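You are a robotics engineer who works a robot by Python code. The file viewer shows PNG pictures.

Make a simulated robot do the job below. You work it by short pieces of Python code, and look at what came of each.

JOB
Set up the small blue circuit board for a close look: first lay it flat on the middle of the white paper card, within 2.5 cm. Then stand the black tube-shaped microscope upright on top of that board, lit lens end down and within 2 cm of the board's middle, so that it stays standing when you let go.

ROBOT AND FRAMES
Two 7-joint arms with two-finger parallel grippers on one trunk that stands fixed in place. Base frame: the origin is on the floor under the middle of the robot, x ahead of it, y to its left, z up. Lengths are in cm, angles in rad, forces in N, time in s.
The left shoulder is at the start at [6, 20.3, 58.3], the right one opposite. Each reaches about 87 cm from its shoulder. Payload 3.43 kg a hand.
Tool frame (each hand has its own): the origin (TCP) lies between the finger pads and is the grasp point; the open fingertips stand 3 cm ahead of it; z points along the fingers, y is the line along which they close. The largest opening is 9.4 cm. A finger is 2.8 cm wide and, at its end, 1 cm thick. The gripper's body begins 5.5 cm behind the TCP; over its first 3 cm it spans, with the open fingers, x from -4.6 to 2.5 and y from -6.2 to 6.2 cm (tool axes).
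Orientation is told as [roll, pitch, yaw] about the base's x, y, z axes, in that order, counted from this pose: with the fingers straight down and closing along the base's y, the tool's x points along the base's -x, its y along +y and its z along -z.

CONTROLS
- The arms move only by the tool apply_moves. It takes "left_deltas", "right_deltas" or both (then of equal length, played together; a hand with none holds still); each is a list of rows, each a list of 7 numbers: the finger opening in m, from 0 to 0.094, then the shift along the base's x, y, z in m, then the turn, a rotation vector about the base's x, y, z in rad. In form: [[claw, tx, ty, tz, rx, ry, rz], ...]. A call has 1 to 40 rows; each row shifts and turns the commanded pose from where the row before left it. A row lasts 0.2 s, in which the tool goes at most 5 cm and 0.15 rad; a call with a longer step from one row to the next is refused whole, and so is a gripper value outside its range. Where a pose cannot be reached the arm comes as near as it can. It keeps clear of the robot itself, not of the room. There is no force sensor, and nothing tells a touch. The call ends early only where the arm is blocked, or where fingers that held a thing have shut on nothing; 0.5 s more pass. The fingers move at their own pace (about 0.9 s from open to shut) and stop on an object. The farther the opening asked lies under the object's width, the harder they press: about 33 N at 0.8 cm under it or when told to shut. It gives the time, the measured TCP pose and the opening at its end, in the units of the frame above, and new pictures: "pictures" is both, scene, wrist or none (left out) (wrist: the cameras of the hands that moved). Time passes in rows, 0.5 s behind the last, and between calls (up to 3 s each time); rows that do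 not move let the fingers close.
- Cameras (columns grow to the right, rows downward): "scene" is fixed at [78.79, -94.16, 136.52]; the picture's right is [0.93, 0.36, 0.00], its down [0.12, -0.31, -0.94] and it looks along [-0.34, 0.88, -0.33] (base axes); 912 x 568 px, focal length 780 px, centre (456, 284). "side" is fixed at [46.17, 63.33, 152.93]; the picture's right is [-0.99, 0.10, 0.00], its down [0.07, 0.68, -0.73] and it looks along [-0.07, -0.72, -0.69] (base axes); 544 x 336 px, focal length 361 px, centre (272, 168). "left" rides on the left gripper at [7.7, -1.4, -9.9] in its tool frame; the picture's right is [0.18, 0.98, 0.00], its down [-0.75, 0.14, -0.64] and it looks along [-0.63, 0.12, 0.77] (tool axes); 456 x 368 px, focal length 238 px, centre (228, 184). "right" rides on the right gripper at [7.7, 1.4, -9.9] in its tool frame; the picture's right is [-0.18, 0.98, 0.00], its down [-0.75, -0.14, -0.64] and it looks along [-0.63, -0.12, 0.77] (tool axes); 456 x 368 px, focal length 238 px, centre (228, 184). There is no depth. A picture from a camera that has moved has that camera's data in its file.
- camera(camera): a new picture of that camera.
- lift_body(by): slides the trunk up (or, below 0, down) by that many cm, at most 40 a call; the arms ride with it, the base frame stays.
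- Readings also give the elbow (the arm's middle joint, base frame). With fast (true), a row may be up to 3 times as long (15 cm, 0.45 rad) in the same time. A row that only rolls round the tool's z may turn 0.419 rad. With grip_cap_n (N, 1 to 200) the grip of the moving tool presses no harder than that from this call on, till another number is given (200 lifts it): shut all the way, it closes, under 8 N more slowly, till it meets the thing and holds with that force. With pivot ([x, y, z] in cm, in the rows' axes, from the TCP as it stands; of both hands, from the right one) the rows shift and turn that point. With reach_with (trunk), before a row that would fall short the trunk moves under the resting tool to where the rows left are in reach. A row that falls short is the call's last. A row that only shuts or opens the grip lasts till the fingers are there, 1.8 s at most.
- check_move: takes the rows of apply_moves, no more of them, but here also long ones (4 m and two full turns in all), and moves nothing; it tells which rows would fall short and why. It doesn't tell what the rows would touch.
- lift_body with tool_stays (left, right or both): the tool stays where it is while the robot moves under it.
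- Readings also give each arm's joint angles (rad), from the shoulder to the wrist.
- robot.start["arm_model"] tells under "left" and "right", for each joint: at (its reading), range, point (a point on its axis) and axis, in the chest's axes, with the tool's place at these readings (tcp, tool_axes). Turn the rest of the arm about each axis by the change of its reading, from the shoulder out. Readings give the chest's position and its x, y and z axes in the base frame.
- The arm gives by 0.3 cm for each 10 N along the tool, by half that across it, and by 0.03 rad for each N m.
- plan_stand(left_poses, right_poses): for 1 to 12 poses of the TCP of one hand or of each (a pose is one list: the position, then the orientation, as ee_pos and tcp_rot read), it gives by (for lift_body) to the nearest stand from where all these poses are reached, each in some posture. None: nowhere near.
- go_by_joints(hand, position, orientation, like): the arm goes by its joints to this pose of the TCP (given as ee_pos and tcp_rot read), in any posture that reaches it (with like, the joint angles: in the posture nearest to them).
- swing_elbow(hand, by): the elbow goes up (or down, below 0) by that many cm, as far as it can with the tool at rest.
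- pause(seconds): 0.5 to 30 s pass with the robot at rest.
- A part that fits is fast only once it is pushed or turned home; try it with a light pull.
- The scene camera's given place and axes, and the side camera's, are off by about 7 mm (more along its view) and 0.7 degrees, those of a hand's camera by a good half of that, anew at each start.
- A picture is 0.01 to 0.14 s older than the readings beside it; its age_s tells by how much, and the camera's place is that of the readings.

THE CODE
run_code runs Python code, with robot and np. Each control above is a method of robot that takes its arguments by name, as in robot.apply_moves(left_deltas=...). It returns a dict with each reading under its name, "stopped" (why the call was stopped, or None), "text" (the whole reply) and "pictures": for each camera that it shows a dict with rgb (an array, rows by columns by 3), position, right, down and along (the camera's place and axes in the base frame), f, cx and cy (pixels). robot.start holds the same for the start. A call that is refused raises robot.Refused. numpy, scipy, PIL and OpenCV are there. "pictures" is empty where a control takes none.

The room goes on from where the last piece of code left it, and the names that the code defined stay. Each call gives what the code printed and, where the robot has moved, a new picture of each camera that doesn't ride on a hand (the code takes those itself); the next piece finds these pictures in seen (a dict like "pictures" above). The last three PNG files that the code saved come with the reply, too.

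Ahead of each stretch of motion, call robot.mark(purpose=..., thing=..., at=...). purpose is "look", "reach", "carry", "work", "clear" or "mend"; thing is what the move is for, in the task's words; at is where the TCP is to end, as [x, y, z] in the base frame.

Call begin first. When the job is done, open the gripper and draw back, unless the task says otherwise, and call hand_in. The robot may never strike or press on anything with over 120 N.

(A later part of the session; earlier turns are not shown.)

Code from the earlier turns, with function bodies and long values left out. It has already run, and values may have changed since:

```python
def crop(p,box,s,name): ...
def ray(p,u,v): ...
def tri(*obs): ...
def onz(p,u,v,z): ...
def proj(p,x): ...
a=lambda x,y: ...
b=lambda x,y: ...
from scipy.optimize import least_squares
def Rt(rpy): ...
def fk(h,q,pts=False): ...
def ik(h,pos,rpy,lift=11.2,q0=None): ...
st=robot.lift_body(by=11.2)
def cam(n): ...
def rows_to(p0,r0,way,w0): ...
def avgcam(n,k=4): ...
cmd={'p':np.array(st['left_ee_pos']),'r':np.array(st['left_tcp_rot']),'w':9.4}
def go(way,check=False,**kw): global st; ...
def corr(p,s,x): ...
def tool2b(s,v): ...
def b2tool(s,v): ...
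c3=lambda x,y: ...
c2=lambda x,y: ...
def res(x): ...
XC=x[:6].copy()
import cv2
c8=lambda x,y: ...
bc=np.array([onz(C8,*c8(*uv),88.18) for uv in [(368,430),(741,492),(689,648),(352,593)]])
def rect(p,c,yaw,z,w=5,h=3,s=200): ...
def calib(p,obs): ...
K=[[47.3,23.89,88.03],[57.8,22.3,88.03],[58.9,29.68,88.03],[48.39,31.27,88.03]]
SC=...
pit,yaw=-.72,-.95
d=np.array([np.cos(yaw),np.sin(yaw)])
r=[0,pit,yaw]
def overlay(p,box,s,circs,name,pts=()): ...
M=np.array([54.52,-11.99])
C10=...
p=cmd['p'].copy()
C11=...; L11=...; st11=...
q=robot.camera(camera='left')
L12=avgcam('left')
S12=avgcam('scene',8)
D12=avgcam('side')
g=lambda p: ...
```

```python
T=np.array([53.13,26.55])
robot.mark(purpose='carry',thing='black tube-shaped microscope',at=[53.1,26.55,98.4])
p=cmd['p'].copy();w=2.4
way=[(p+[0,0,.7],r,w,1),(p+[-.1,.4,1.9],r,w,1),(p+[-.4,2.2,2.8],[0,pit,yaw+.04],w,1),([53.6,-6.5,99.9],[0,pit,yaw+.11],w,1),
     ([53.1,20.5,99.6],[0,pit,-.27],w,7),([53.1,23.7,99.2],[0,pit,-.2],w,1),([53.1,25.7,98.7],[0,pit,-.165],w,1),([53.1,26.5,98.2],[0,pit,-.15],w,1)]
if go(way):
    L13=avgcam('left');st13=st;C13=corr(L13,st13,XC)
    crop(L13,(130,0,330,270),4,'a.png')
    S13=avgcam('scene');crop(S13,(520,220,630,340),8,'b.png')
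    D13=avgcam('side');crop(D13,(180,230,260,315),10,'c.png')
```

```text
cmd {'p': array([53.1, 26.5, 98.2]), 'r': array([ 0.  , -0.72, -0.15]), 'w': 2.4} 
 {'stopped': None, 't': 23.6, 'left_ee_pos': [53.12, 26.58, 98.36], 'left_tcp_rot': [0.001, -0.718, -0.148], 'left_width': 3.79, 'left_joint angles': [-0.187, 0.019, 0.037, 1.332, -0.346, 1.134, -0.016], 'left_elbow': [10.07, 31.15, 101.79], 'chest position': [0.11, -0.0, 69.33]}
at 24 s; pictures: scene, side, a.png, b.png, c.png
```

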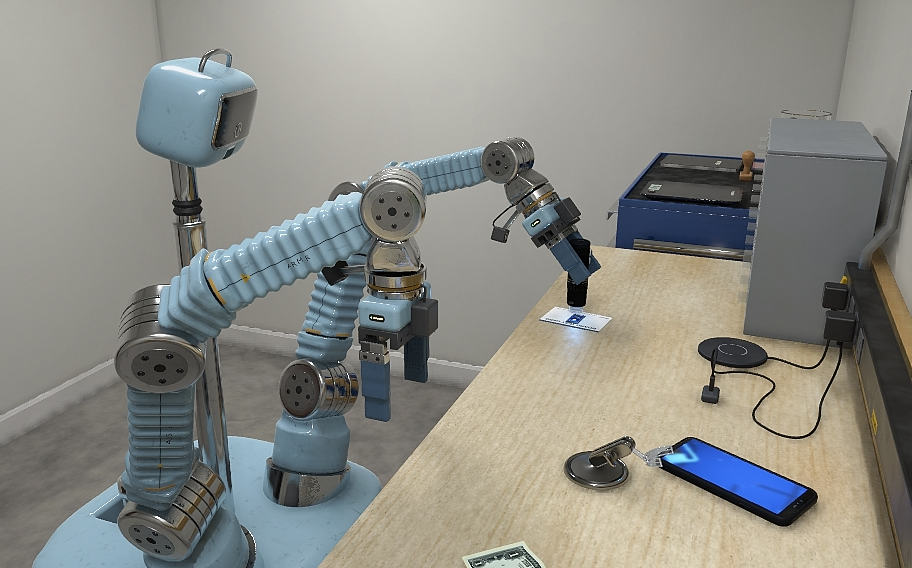

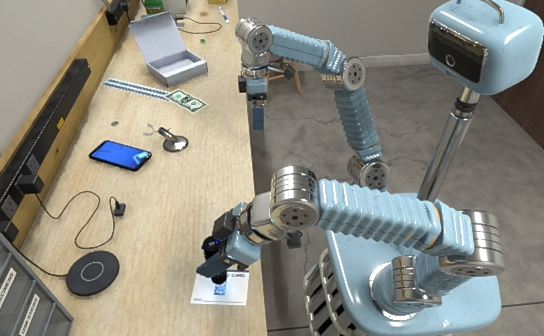

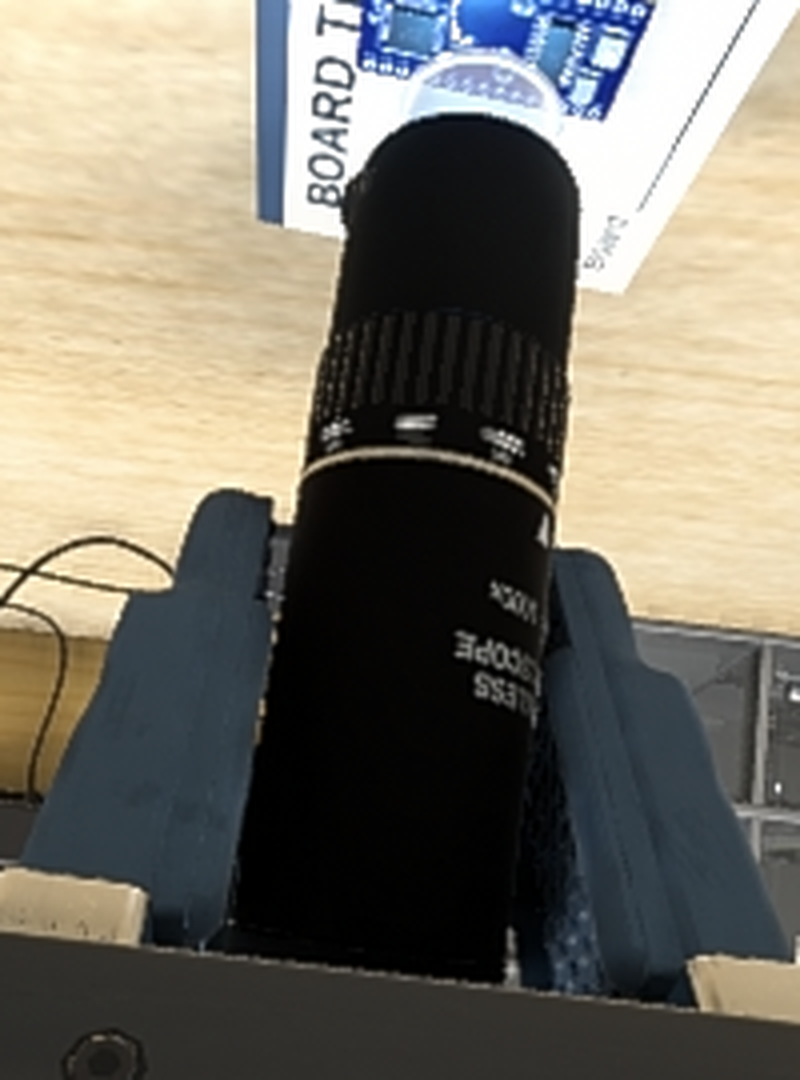

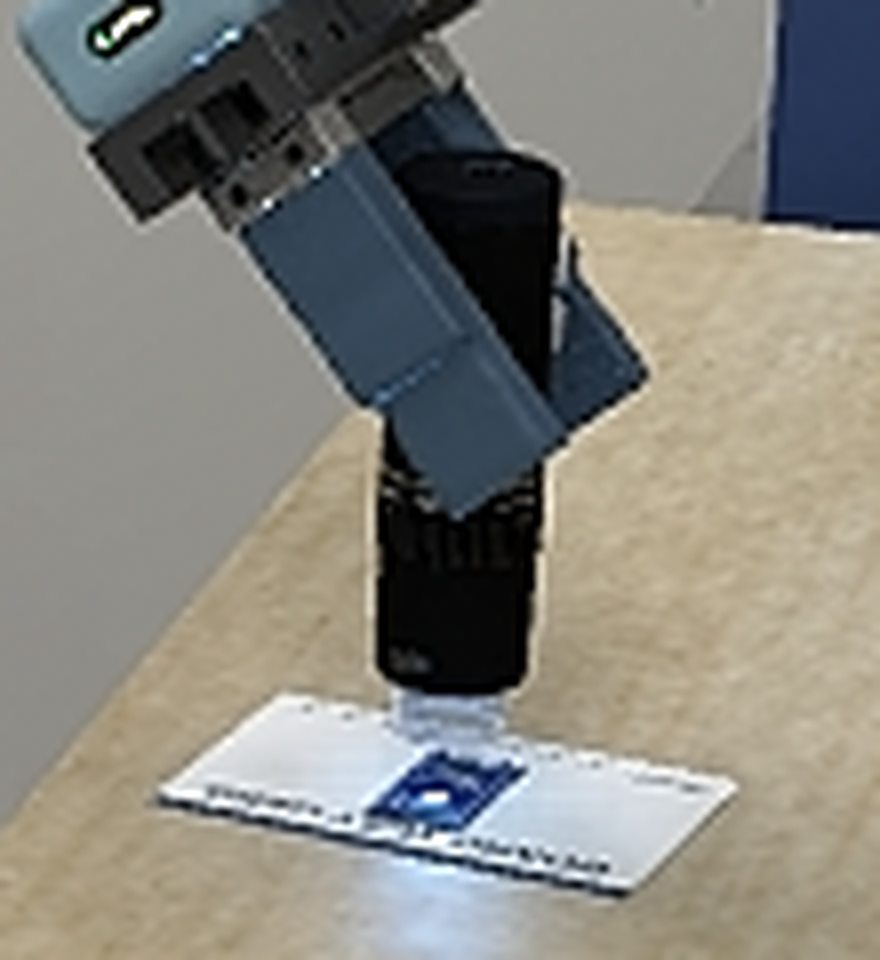

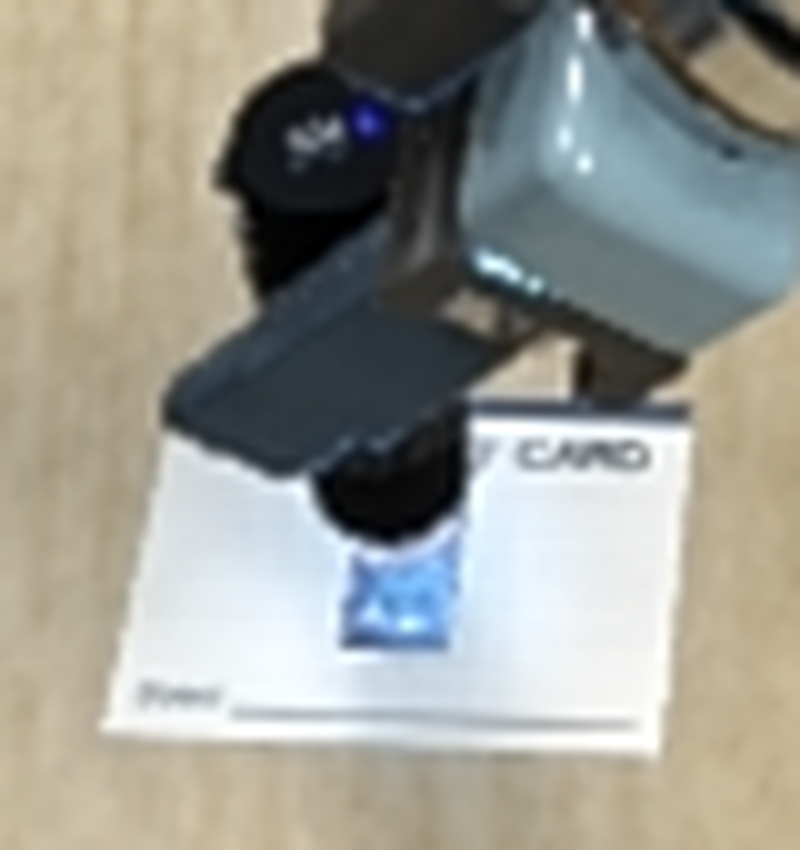

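```python
def camR(p): 
    U,_,V=np.linalg.svd(np.stack([p['right'],p['down'],p['along']],1));return U@V
c4=lambda x,y:(130+x/4,y/4)
ring=np.array([onz(C11,*c4(*uv),88.03) for uv in[(398,117),(408,88),(438,64),(482,55),(525,67),(552,95),(561,130)]])
f=least_squares(lambda x:np.linalg.norm(ring[:,:2]-x[:2],axis=1)-x[2],[54.5,-12,1.15]);print(f.x,f.fun.round(2))
Bc=camR(C11).T@(np.r_[f.x[:2],88.0]-C11['position']);Uc=camR(C11).T@np.array([0,0,1.]);Uc10=camR(C10).T@np.array([0,0,1.])
Bn=camR(C13)@Bc+C13['position'];print('ring now',Bn,'up',camR(C13)@Uc,camR(C13)@Uc10)
print('via tcp',tool2b(st13,b2tool(st11,np.r_[f.x[:2],88.0])))
f1,f2=onz(C13,*c4(358,70),88.18),onz(C13,*c4(606,122),88.18);e=(f2-f1)/np.linalg.norm(f2-f1);n=np.array([e[1],-e[0],0]);Bo=(f1+f2)/2-1.04*n
print(f1,f2,Bo,'ring in board axes',(Bn-Bo)@n,(Bn-Bo)@e)
print('qfp',onz(C13,*c4(418,32),88.28),'soic',onz(C13,*c4(556,47),88.32))
overlay(dict(SC,rgb=S13['rgb']),(550,230,605,335),10,[(Bn,1.17,(255,0,0)),(Bn+[0,0,12.15],1.75,(255,0,0)),(Bn+[0,0,2.2],1.65,(0,255,0))],'a.png',[(X,(255,255,0)) for X in bc])
overlay(C13,(200,0,300,60),10,[(Bn,1.17,(255,0,0)),([*Bn[:2],88.3],1.17,(0,255,0))],'b.png',[(X,(255,255,0)) for X in bc])
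```

```text
[ 54.63285223 -12.11092311   1.17713541] [ 0.01 -0.01 -0.    0.01  0.01 -0.01  0.  ]
ring now [53.24643232 26.54927465 89.52807475] up [ 0.00799895 -0.00482065  0.99995639] [2.07196929e-03 1.49933209e-05 9.99997853e-01]
via tcp [53.28213644 26.66299137 89.4089588 ]
[53.9  24.58 88.18] [54.47 28.53 88.18] [53.15566203 26.70353738 88.18      ] ring in board axes 0.11187219539644086 -0.1397170201034082
qfp [53.06 25.51 88.28] soic [53.07 27.53 88.32]
at 24 s; pictures: a.png, b.png
```

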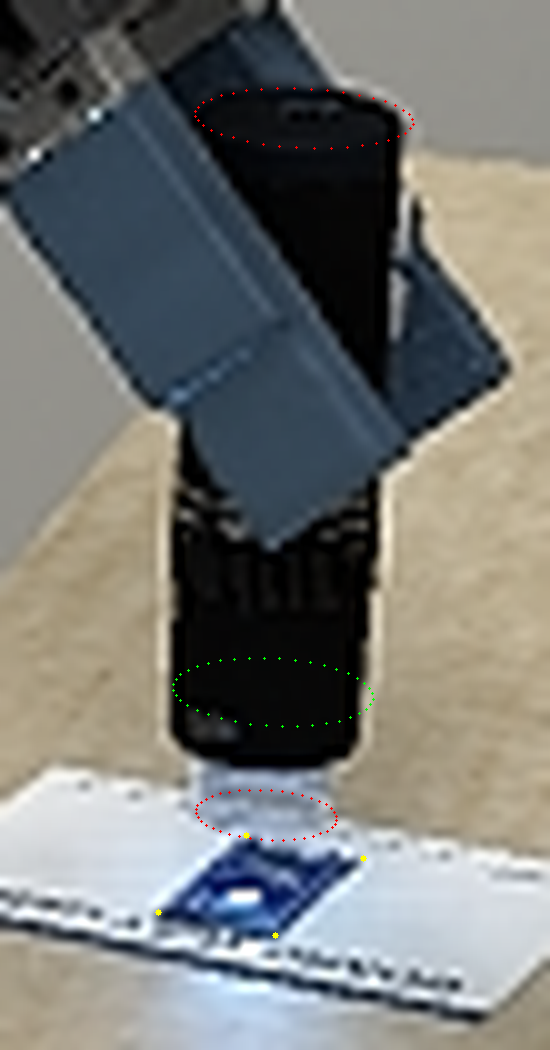

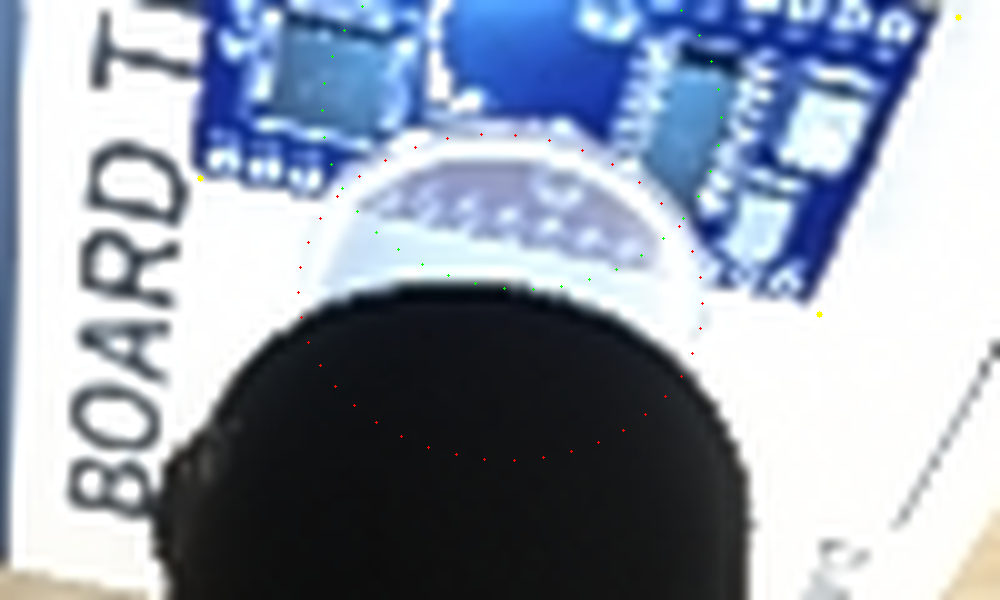

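```python
r=[0,pit-.002,-.15]
robot.mark(purpose='carry',thing='black tube-shaped microscope',at=[53.1,26.5,97.2])
def shift(A,B,box):
    ga,gb=[np.asarray(p['rgb'],np.float32).mean(2) for p in(A,B)]
    W=np.array([[1,0,box[0]],[0,1,box[1]]],np.float32)
    try: _,W=cv2.findTransformECC(ga[box[1]:box[3],box[0]:box[2]].copy(),gb,W,cv2.MOTION_TRANSLATION,(3,100,1e-5),None,3)
    except Exception as e: return None
    return (W[:,2]-box[:2]).round(2)
if go([([53.05,26.43,97.45],r,w,2),([53.05,26.43,97.1],r,w,2)]):
    L14=avgcam('left');st14=st;C14=corr(L14,st14,XC);print('ring',camR(C14)@Bc+C14['position'])
    go([([53.05,26.43,96.97],r,w,1)])
    L15=avgcam('left');st15=st;C15=corr(L15,st15,XC);print('ring',camR(C15)@Bc+C15['position'])
    print('card',shift(L14,L15,(188,15,214,62)),'scope',shift(L14,L15,(210,95,270,128)),'expected free',proj(C14,[54,23.5,88.16])-proj(C14,[54,23.5,88.03]))
    crop(L15,(180,0,320,100),8,'a.png')
    S15=avgcam('scene');crop(S15,(520,220,630,340),8,'b.png')
```

```text
cmd {'p': array([53.05, 26.43, 97.1 ]), 'r': array([ 0.   , -0.722, -0.15 ]), 'w': 2.4} 
 {'stopped': None, 't': 24.8, 'left_ee_pos': [53.11, 26.46, 97.24], 'left_tcp_rot': [0.0, -0.719, -0.149], 'left_width': 3.79, 'left_joint angles': [-0.182, 0.003, 0.031, 1.386, -0.346, 1.094, -0.012], 'left_elbow': [9.86, 31.37, 101.52], 'chest position': [0.11, 0.01, 69.33]}
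ring [53.08796484 26.48143966 88.32192004]
cmd {'p': array([53.05, 26.43, 96.97]), 'r': array([ 0.   , -0.722, -0.15 ]), 'w': 2.4} 
 {'stopped': None, 't': 25.2, 'left_ee_pos': [53.2, 26.53, 97.12], 'left_tcp_rot': [0.001, -0.717, -0.149], 'left_width': 3.79, 'left_joint angles': [-0.18, 0.003, 0.031, 1.389, -0.346, 1.091, -0.012], 'left_elbow': [9.86, 31.37, 101.52], 'chest position': [0.12, 0.01, 69.33]}
ring [53.11910227 26.54518483 88.25050199]
card [-0.11  1.11] scope [-0.06 -0.02] expected free [-0.28250879  1.83273926]
at 25 s; pictures: scene, side, a.png, b.png
```

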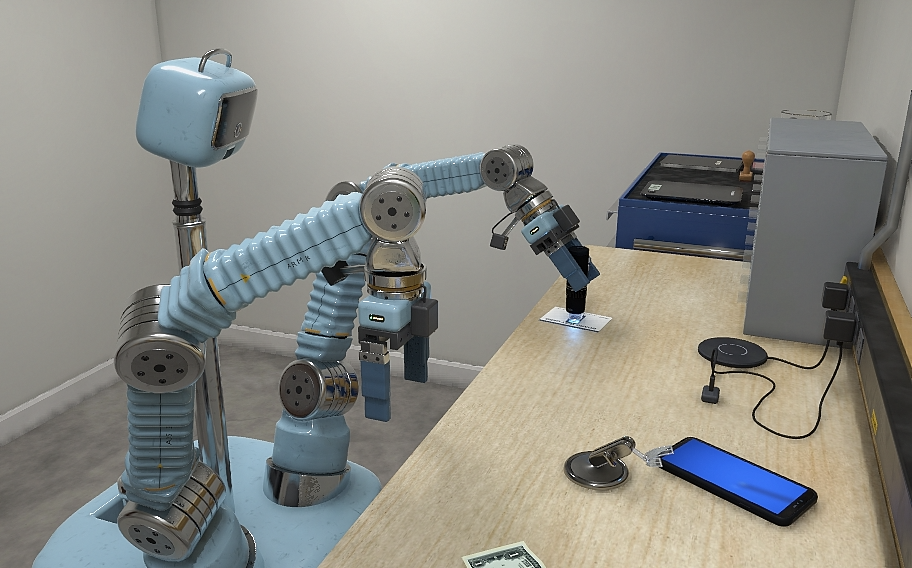

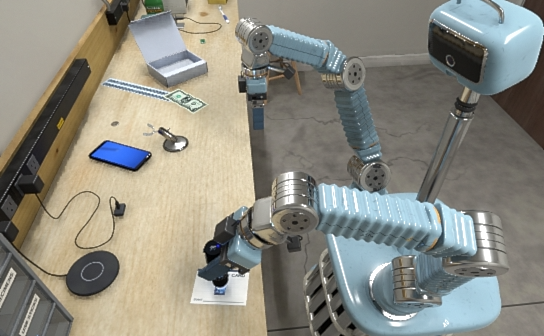

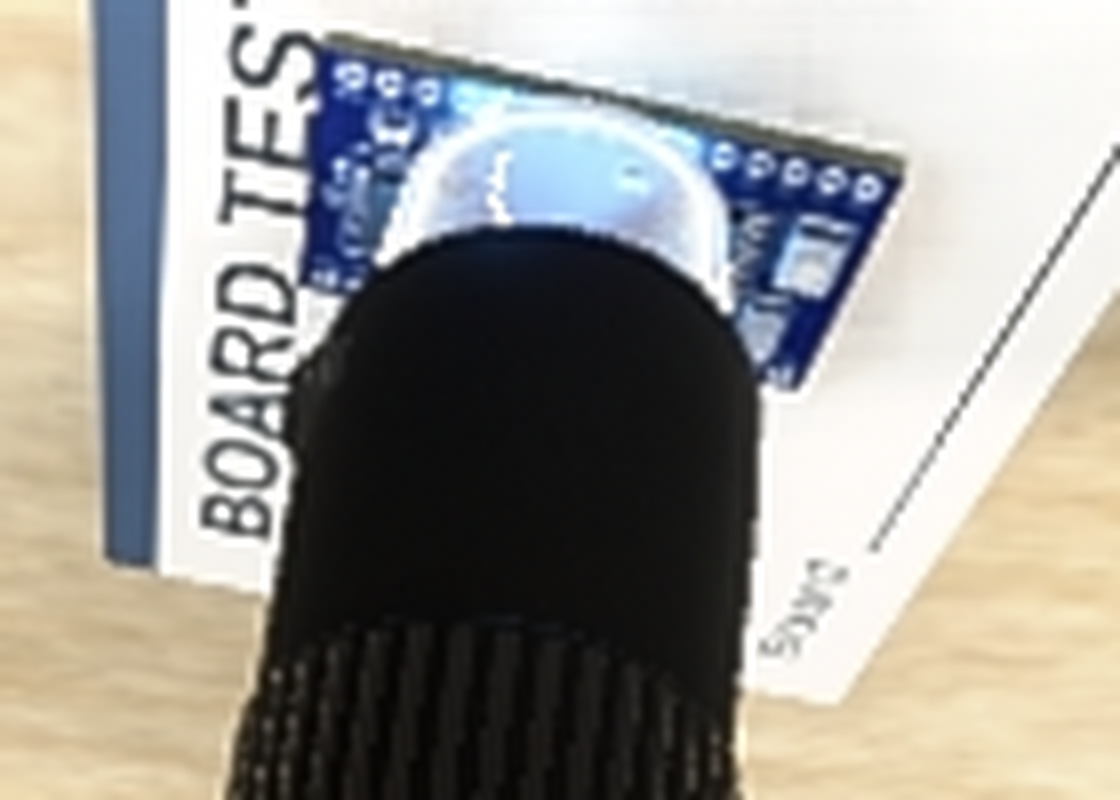

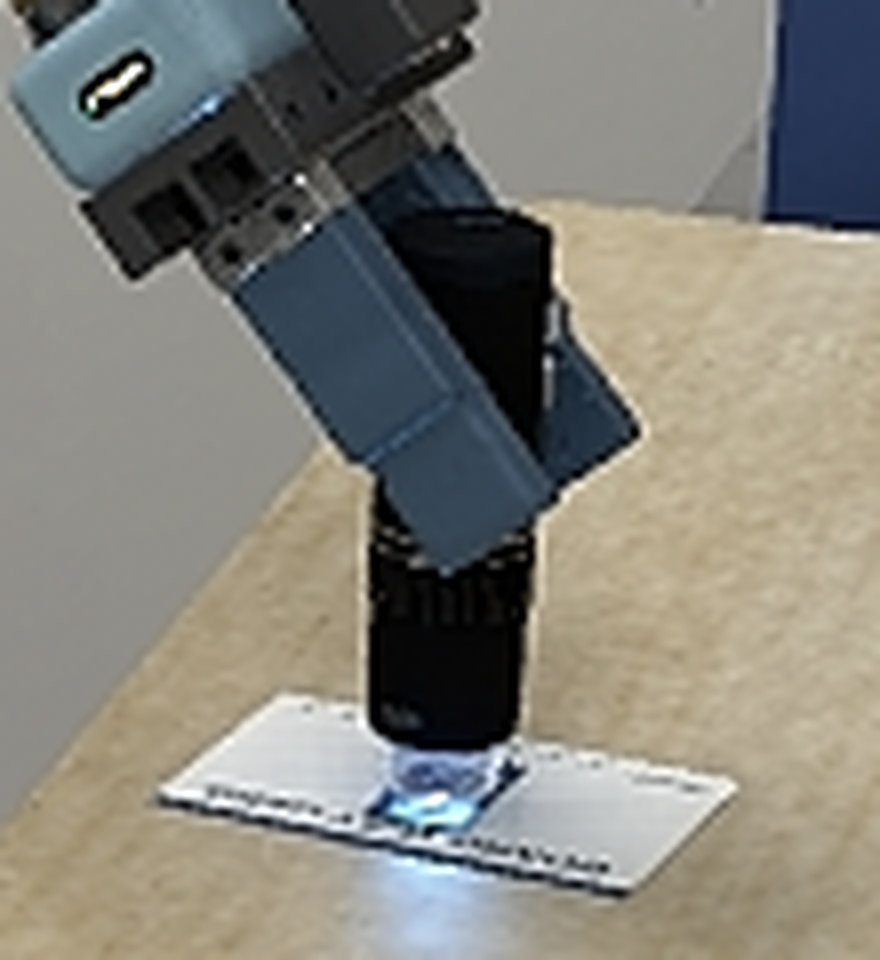

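```python
L15=avgcam('left')
print('settled',shift(L14,L15,(188,15,214,62)))
go([([53.05,26.43,96.86],r,w,1)])
L16=avgcam('left');st16=st;C16=corr(L16,st16,XC);print('ring',camR(C16)@Bc+C16['position'])
print('card',shift(L15,L16,(188,15,214,62)),'board',shift(L15,L16,(272,15,296,50)),'scope',shift(L15,L16,(210,95,270,128)),'expected free 1.55')
crop(L16,(180,0,320,100),8,'a.png')
```

```text
settled [-0.09  1.12]
cmd {'p': array([53.05, 26.43, 96.86]), 'r': array([ 0.   , -0.722, -0.15 ]), 'w': 2.4} 
 {'stopped': None, 't': 25.6, 'left_ee_pos': [53.2, 26.52, 97.09], 'left_tcp_rot': [-0.001, -0.719, -0.148], 'left_width': 3.79, 'left_joint angles': [-0.18, 0.002, 0.031, 1.391, -0.346, 1.089, -0.012], 'left_elbow': [9.69, 31.27, 101.89], 'chest position': [0.11, -0.0, 69.33]}
ring [53.11896183 26.53542123 88.22177285]
card [0.14 0.52] board [0.26 0.53] scope [-0.05 -0.02] expected free 1.55
at 26 s; pictures: scene, side, a.png
```

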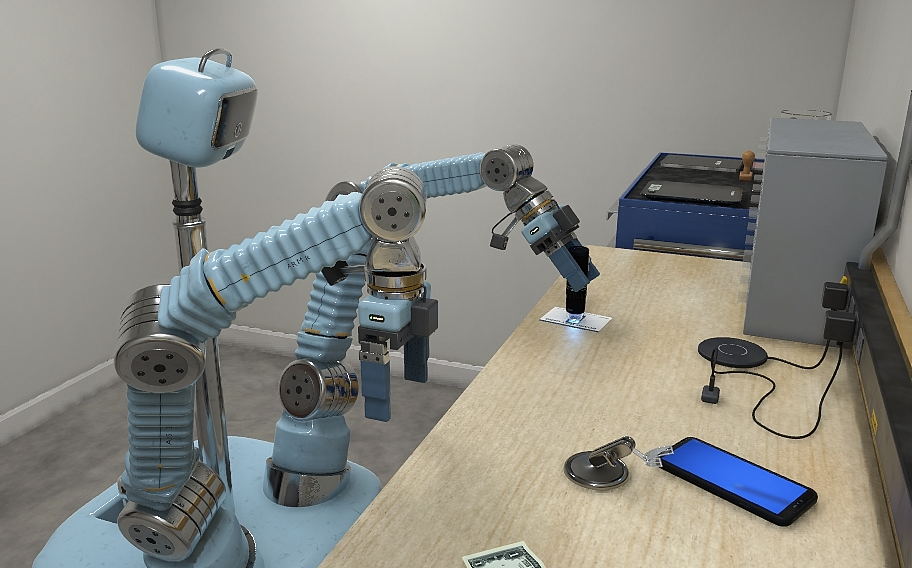

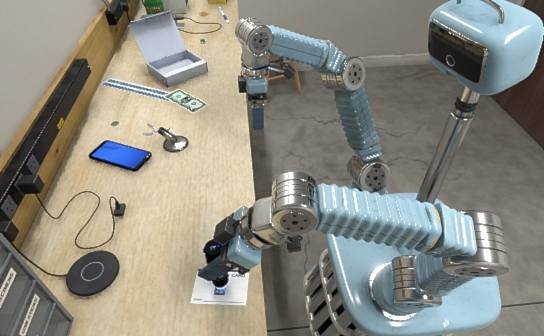

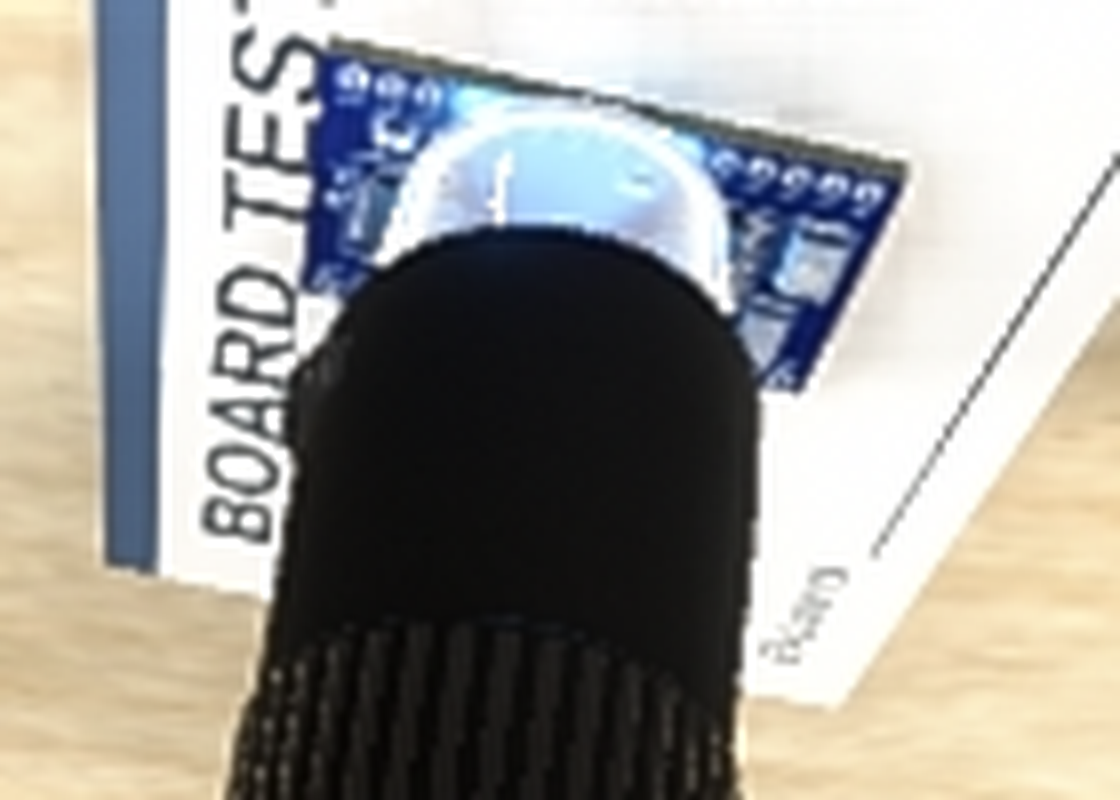

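```python
robot.mark(purpose='clear',thing='black tube-shaped microscope',at=[53.2,26.5,97.1])
p=cmd['p'].copy();cmd['w']=3.1
go([(p+[0,0,.03],r,3.45,1),(p+[0,0,.05],r,3.8,1),(p+[0,0,.05],r,4.15,1),(p+[0,0,.05],r,4.7,1)])
L17=avgcam('left');st17=st
print('card',shift(L16,L17,(188,15,214,62)),'scope',shift(L16,L17,(210,95,270,128)))
crop(L17,(130,0,330,270),4,'a.png')
S17=avgcam('scene');crop(S17,(520,220,630,340),8,'b.png')
```

```text
cmd {'p': array([53.05, 26.43, 96.91]), 'r': array([ 0.   , -0.722, -0.15 ]), 'w': 4.7} 
 {'stopped': None, 't': 27.1, 'left_ee_pos': [53.13, 26.54, 97.1], 'left_tcp_rot': [0.002, -0.723, -0.15], 'left_width': 4.66, 'left_joint angles': [-0.18, -0.003, 0.03, 1.401, -0.346, 1.077, -0.012], 'left_elbow': [9.71, 31.11, 102.18], 'chest position': [0.11, -0.0, 69.33]}
card [-0.68  1.03] scope [-1.66  1.75]
at 27 s; pictures: scene, side, a.png, b.png
```

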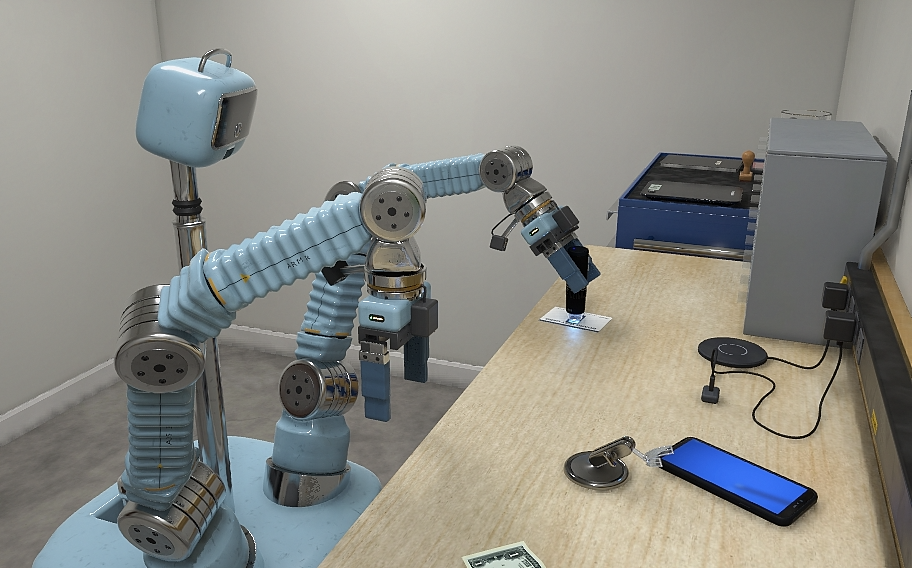

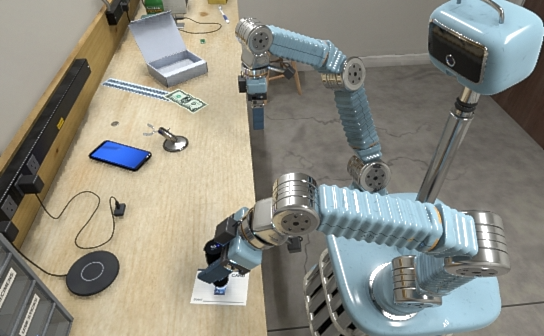

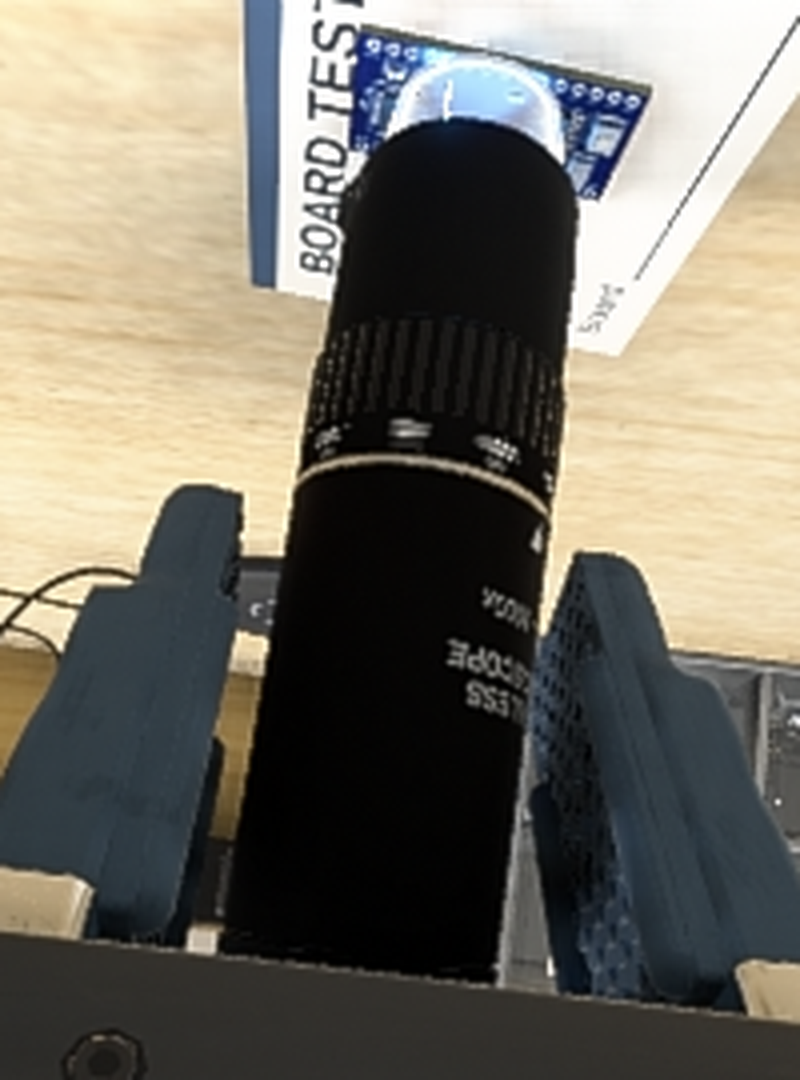

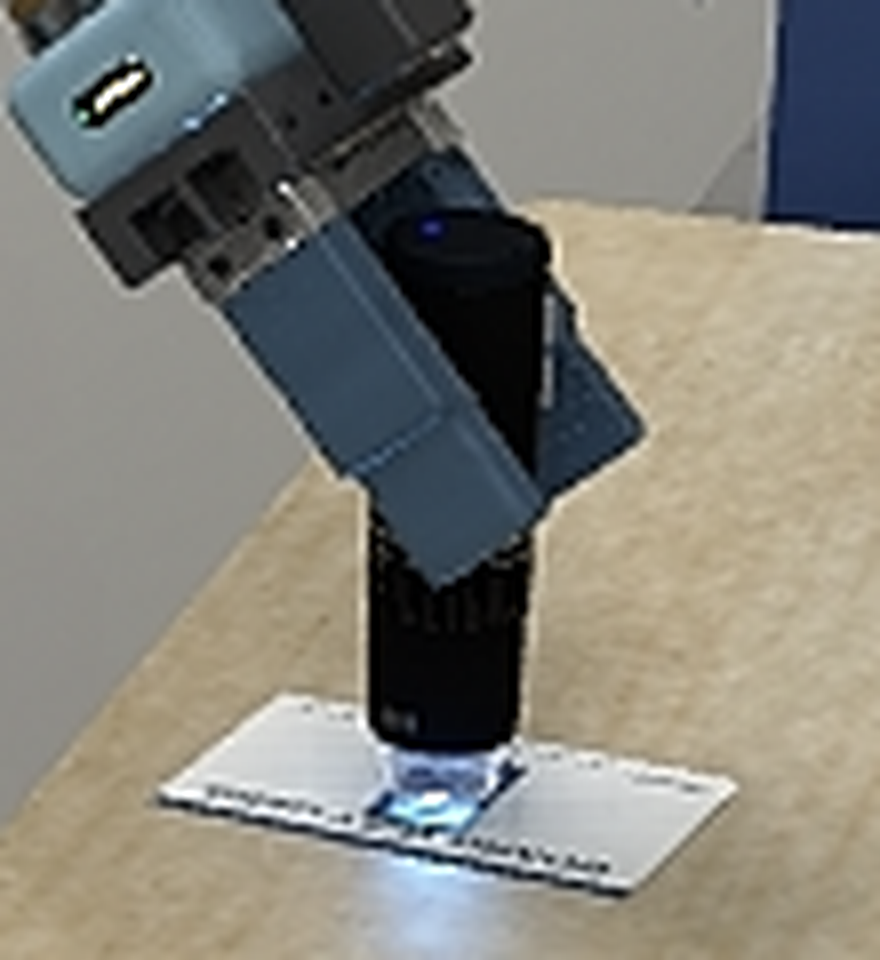

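```python
p=cmd['p'].copy();dd=np.array([np.cos(-.15),np.sin(-.15),0]);end=p-13*dd+[0,0,5]
robot.mark(purpose='clear',thing='black tube-shaped microscope',at=[float(v) for v in end])
go([(p-.3*dd+[0,0,.1],r,7,1),(p-1.6*dd+[0,0,.6],r,9,1),(p-4*dd+[0,0,1.5],r,9.4,1),(p-11*dd+[0,0,4.2],r,9.4,2),(end,r,9.4,1)])
L18=avgcam('left');S18=avgcam('scene');D18=avgcam('side');C18=corr(L18,st,XC)
overlay(C18,(150,70,310,230),6,[([53.13,26.54,88.25],1.17,(255,0,0)),([53.13,26.54,100.4],1.75,(255,0,0))],'a.png',[(X,(0,200,0)) for X in K])
crop(S18,(520,220,630,340),8,'b.png');crop(D18,(180,230,260,315),10,'c.png')
```

```text
cmd {'p': array([ 40.19597599,  28.37269572, 101.91      ]), 'r': array([ 0.   , -0.722, -0.15 ]), 'w': 9.4} 
 {'stopped': None, 't': 28.8, 'left_ee_pos': [40.27, 28.47, 102.04], 'left_tcp_rot': [0.002, -0.723, -0.15], 'left_width': 9.39, 'left_joint angles': [-0.202, -0.293, 0.079, 1.494, -0.342, 1.288, -0.012], 'left_elbow': [-0.42, 32.95, 100.82], 'chest position': [0.09, 0.01, 69.33]}
at 29 s; pictures: scene, side, a.png, b.png, c.png
```

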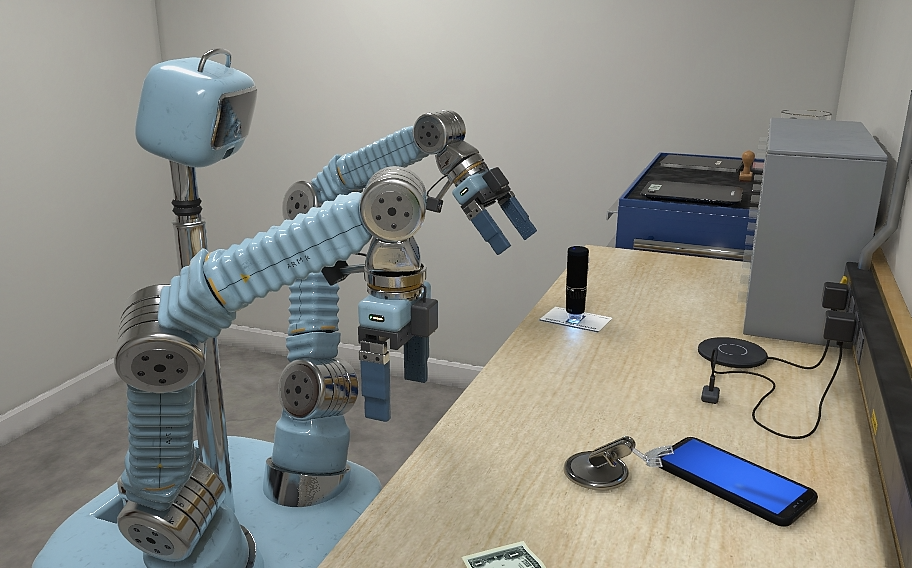

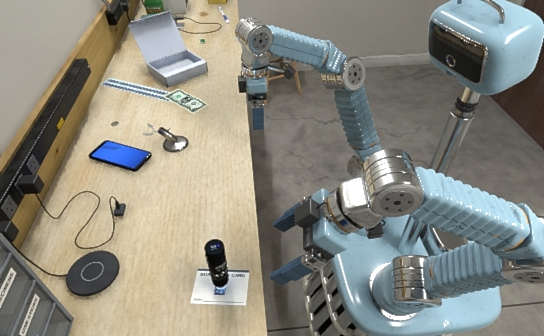

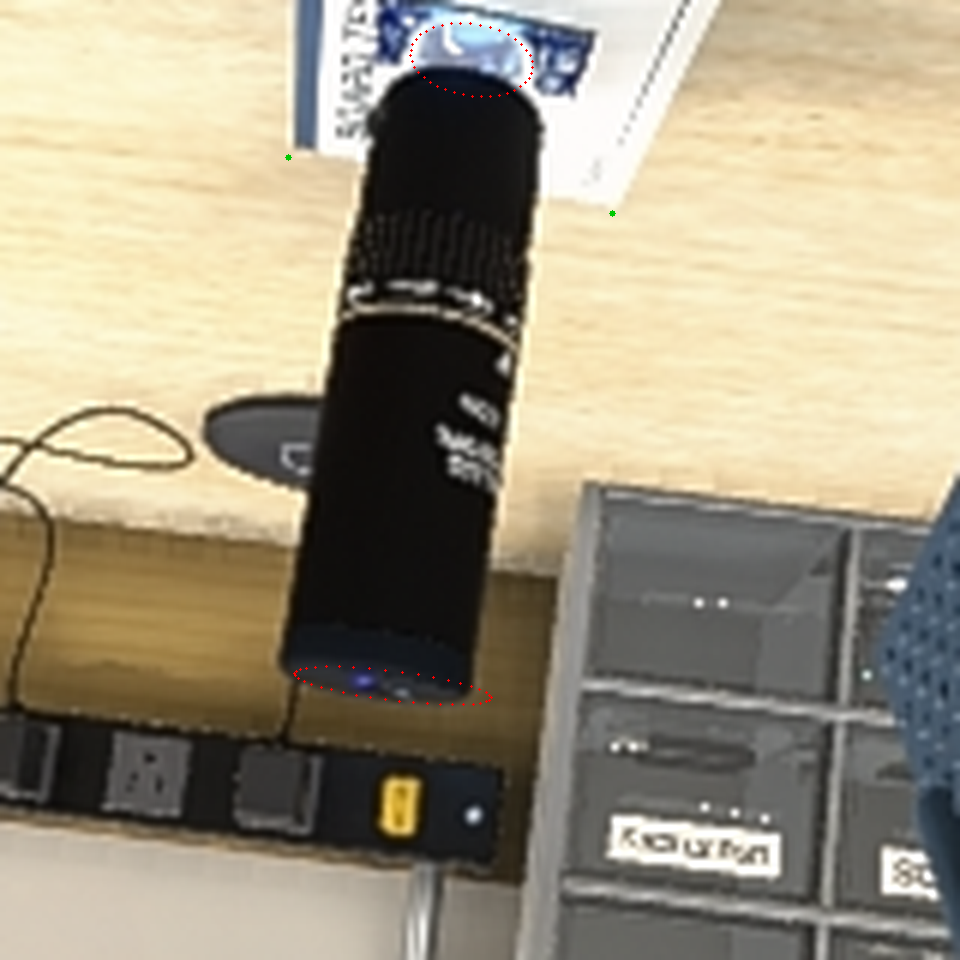

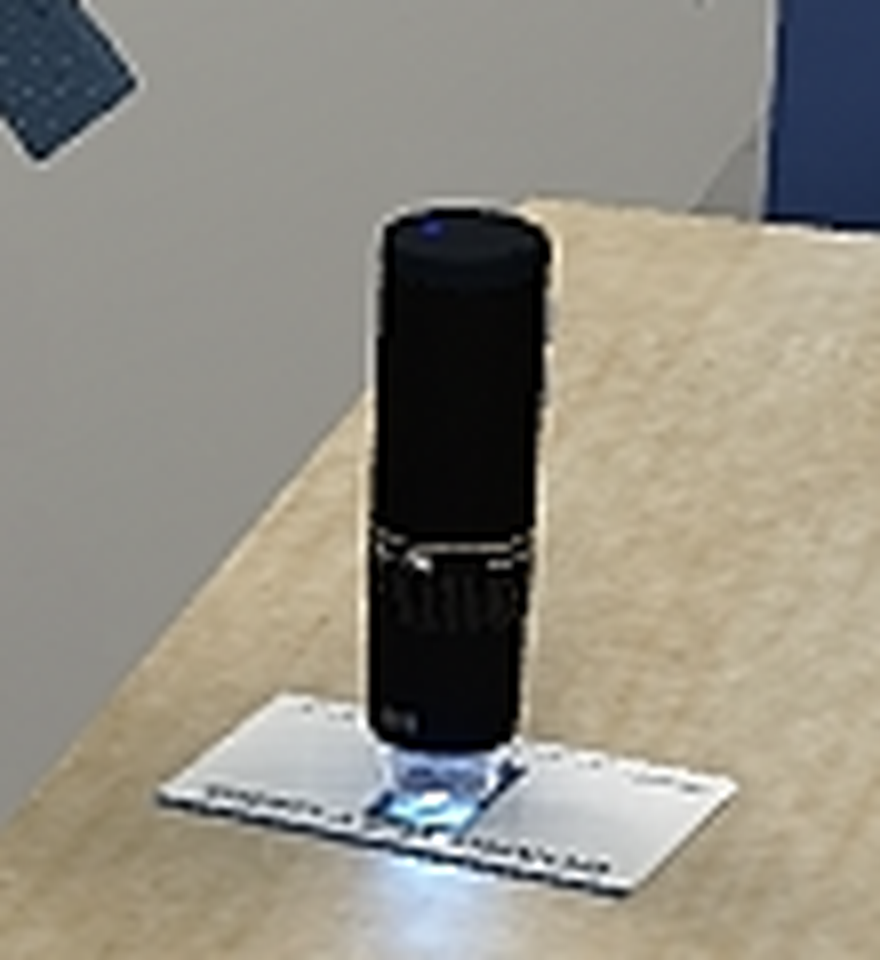

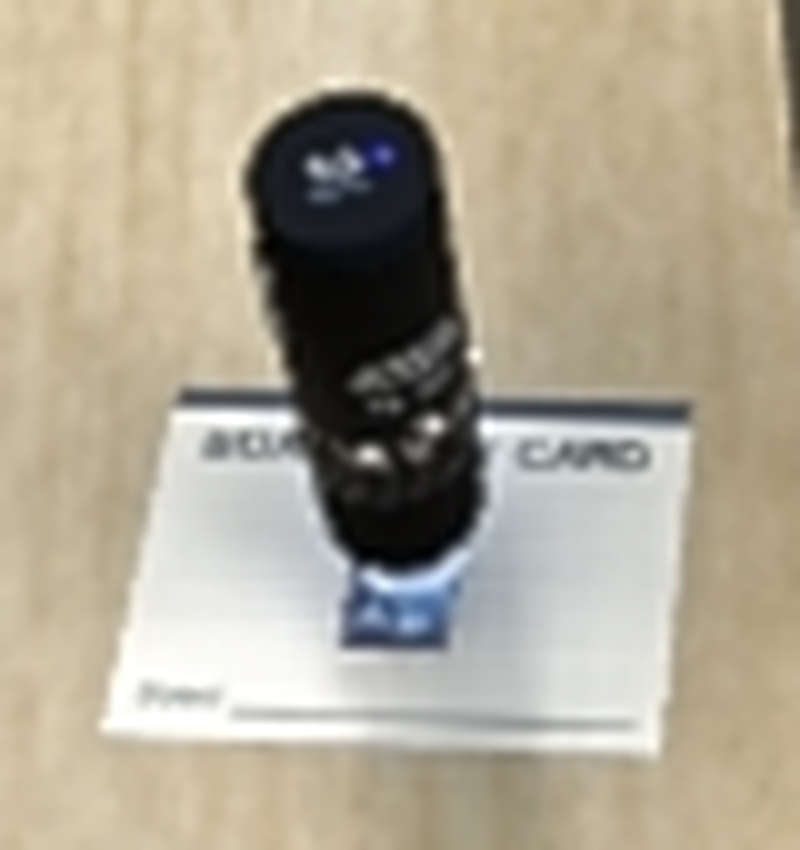

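```python
robot.pause(seconds=2)
L19=avgcam('left');print('scope shift px',shift(L18,L19,(208,112,232,153)))
```

```text
scope shift px [-0.14  0.55]
at 31 s; pictures: scene, side
```

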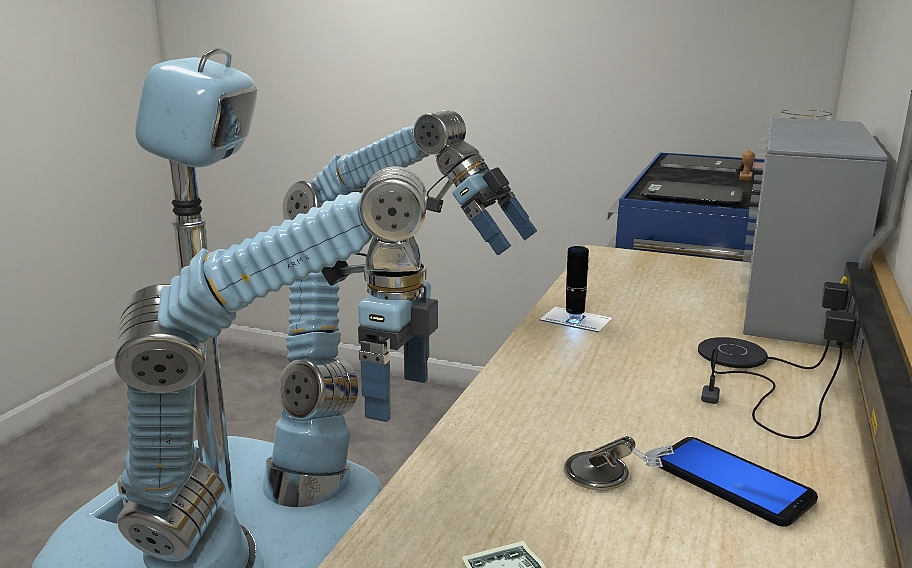

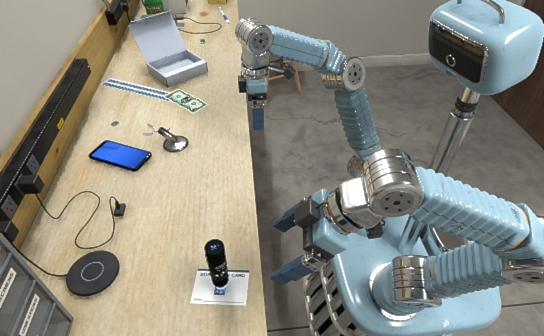

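```python
S19=avgcam('scene');D19=avgcam('side')
print('hand background',shift(L18,L19,(245,150,295,225)),'scene scope',shift(S18,S19,(562,242,594,315)),'side scope',shift(D18,D19,(200,235,232,268)))
```

```text
hand background [-0.14  0.48] scene scope [ 0.01 -0.1 ] side scope [ 0.01 -0.02]
at 31 s; pictures: none, as the robot has not moved
```

Request:
hand_in()

```text
Handed in.
```

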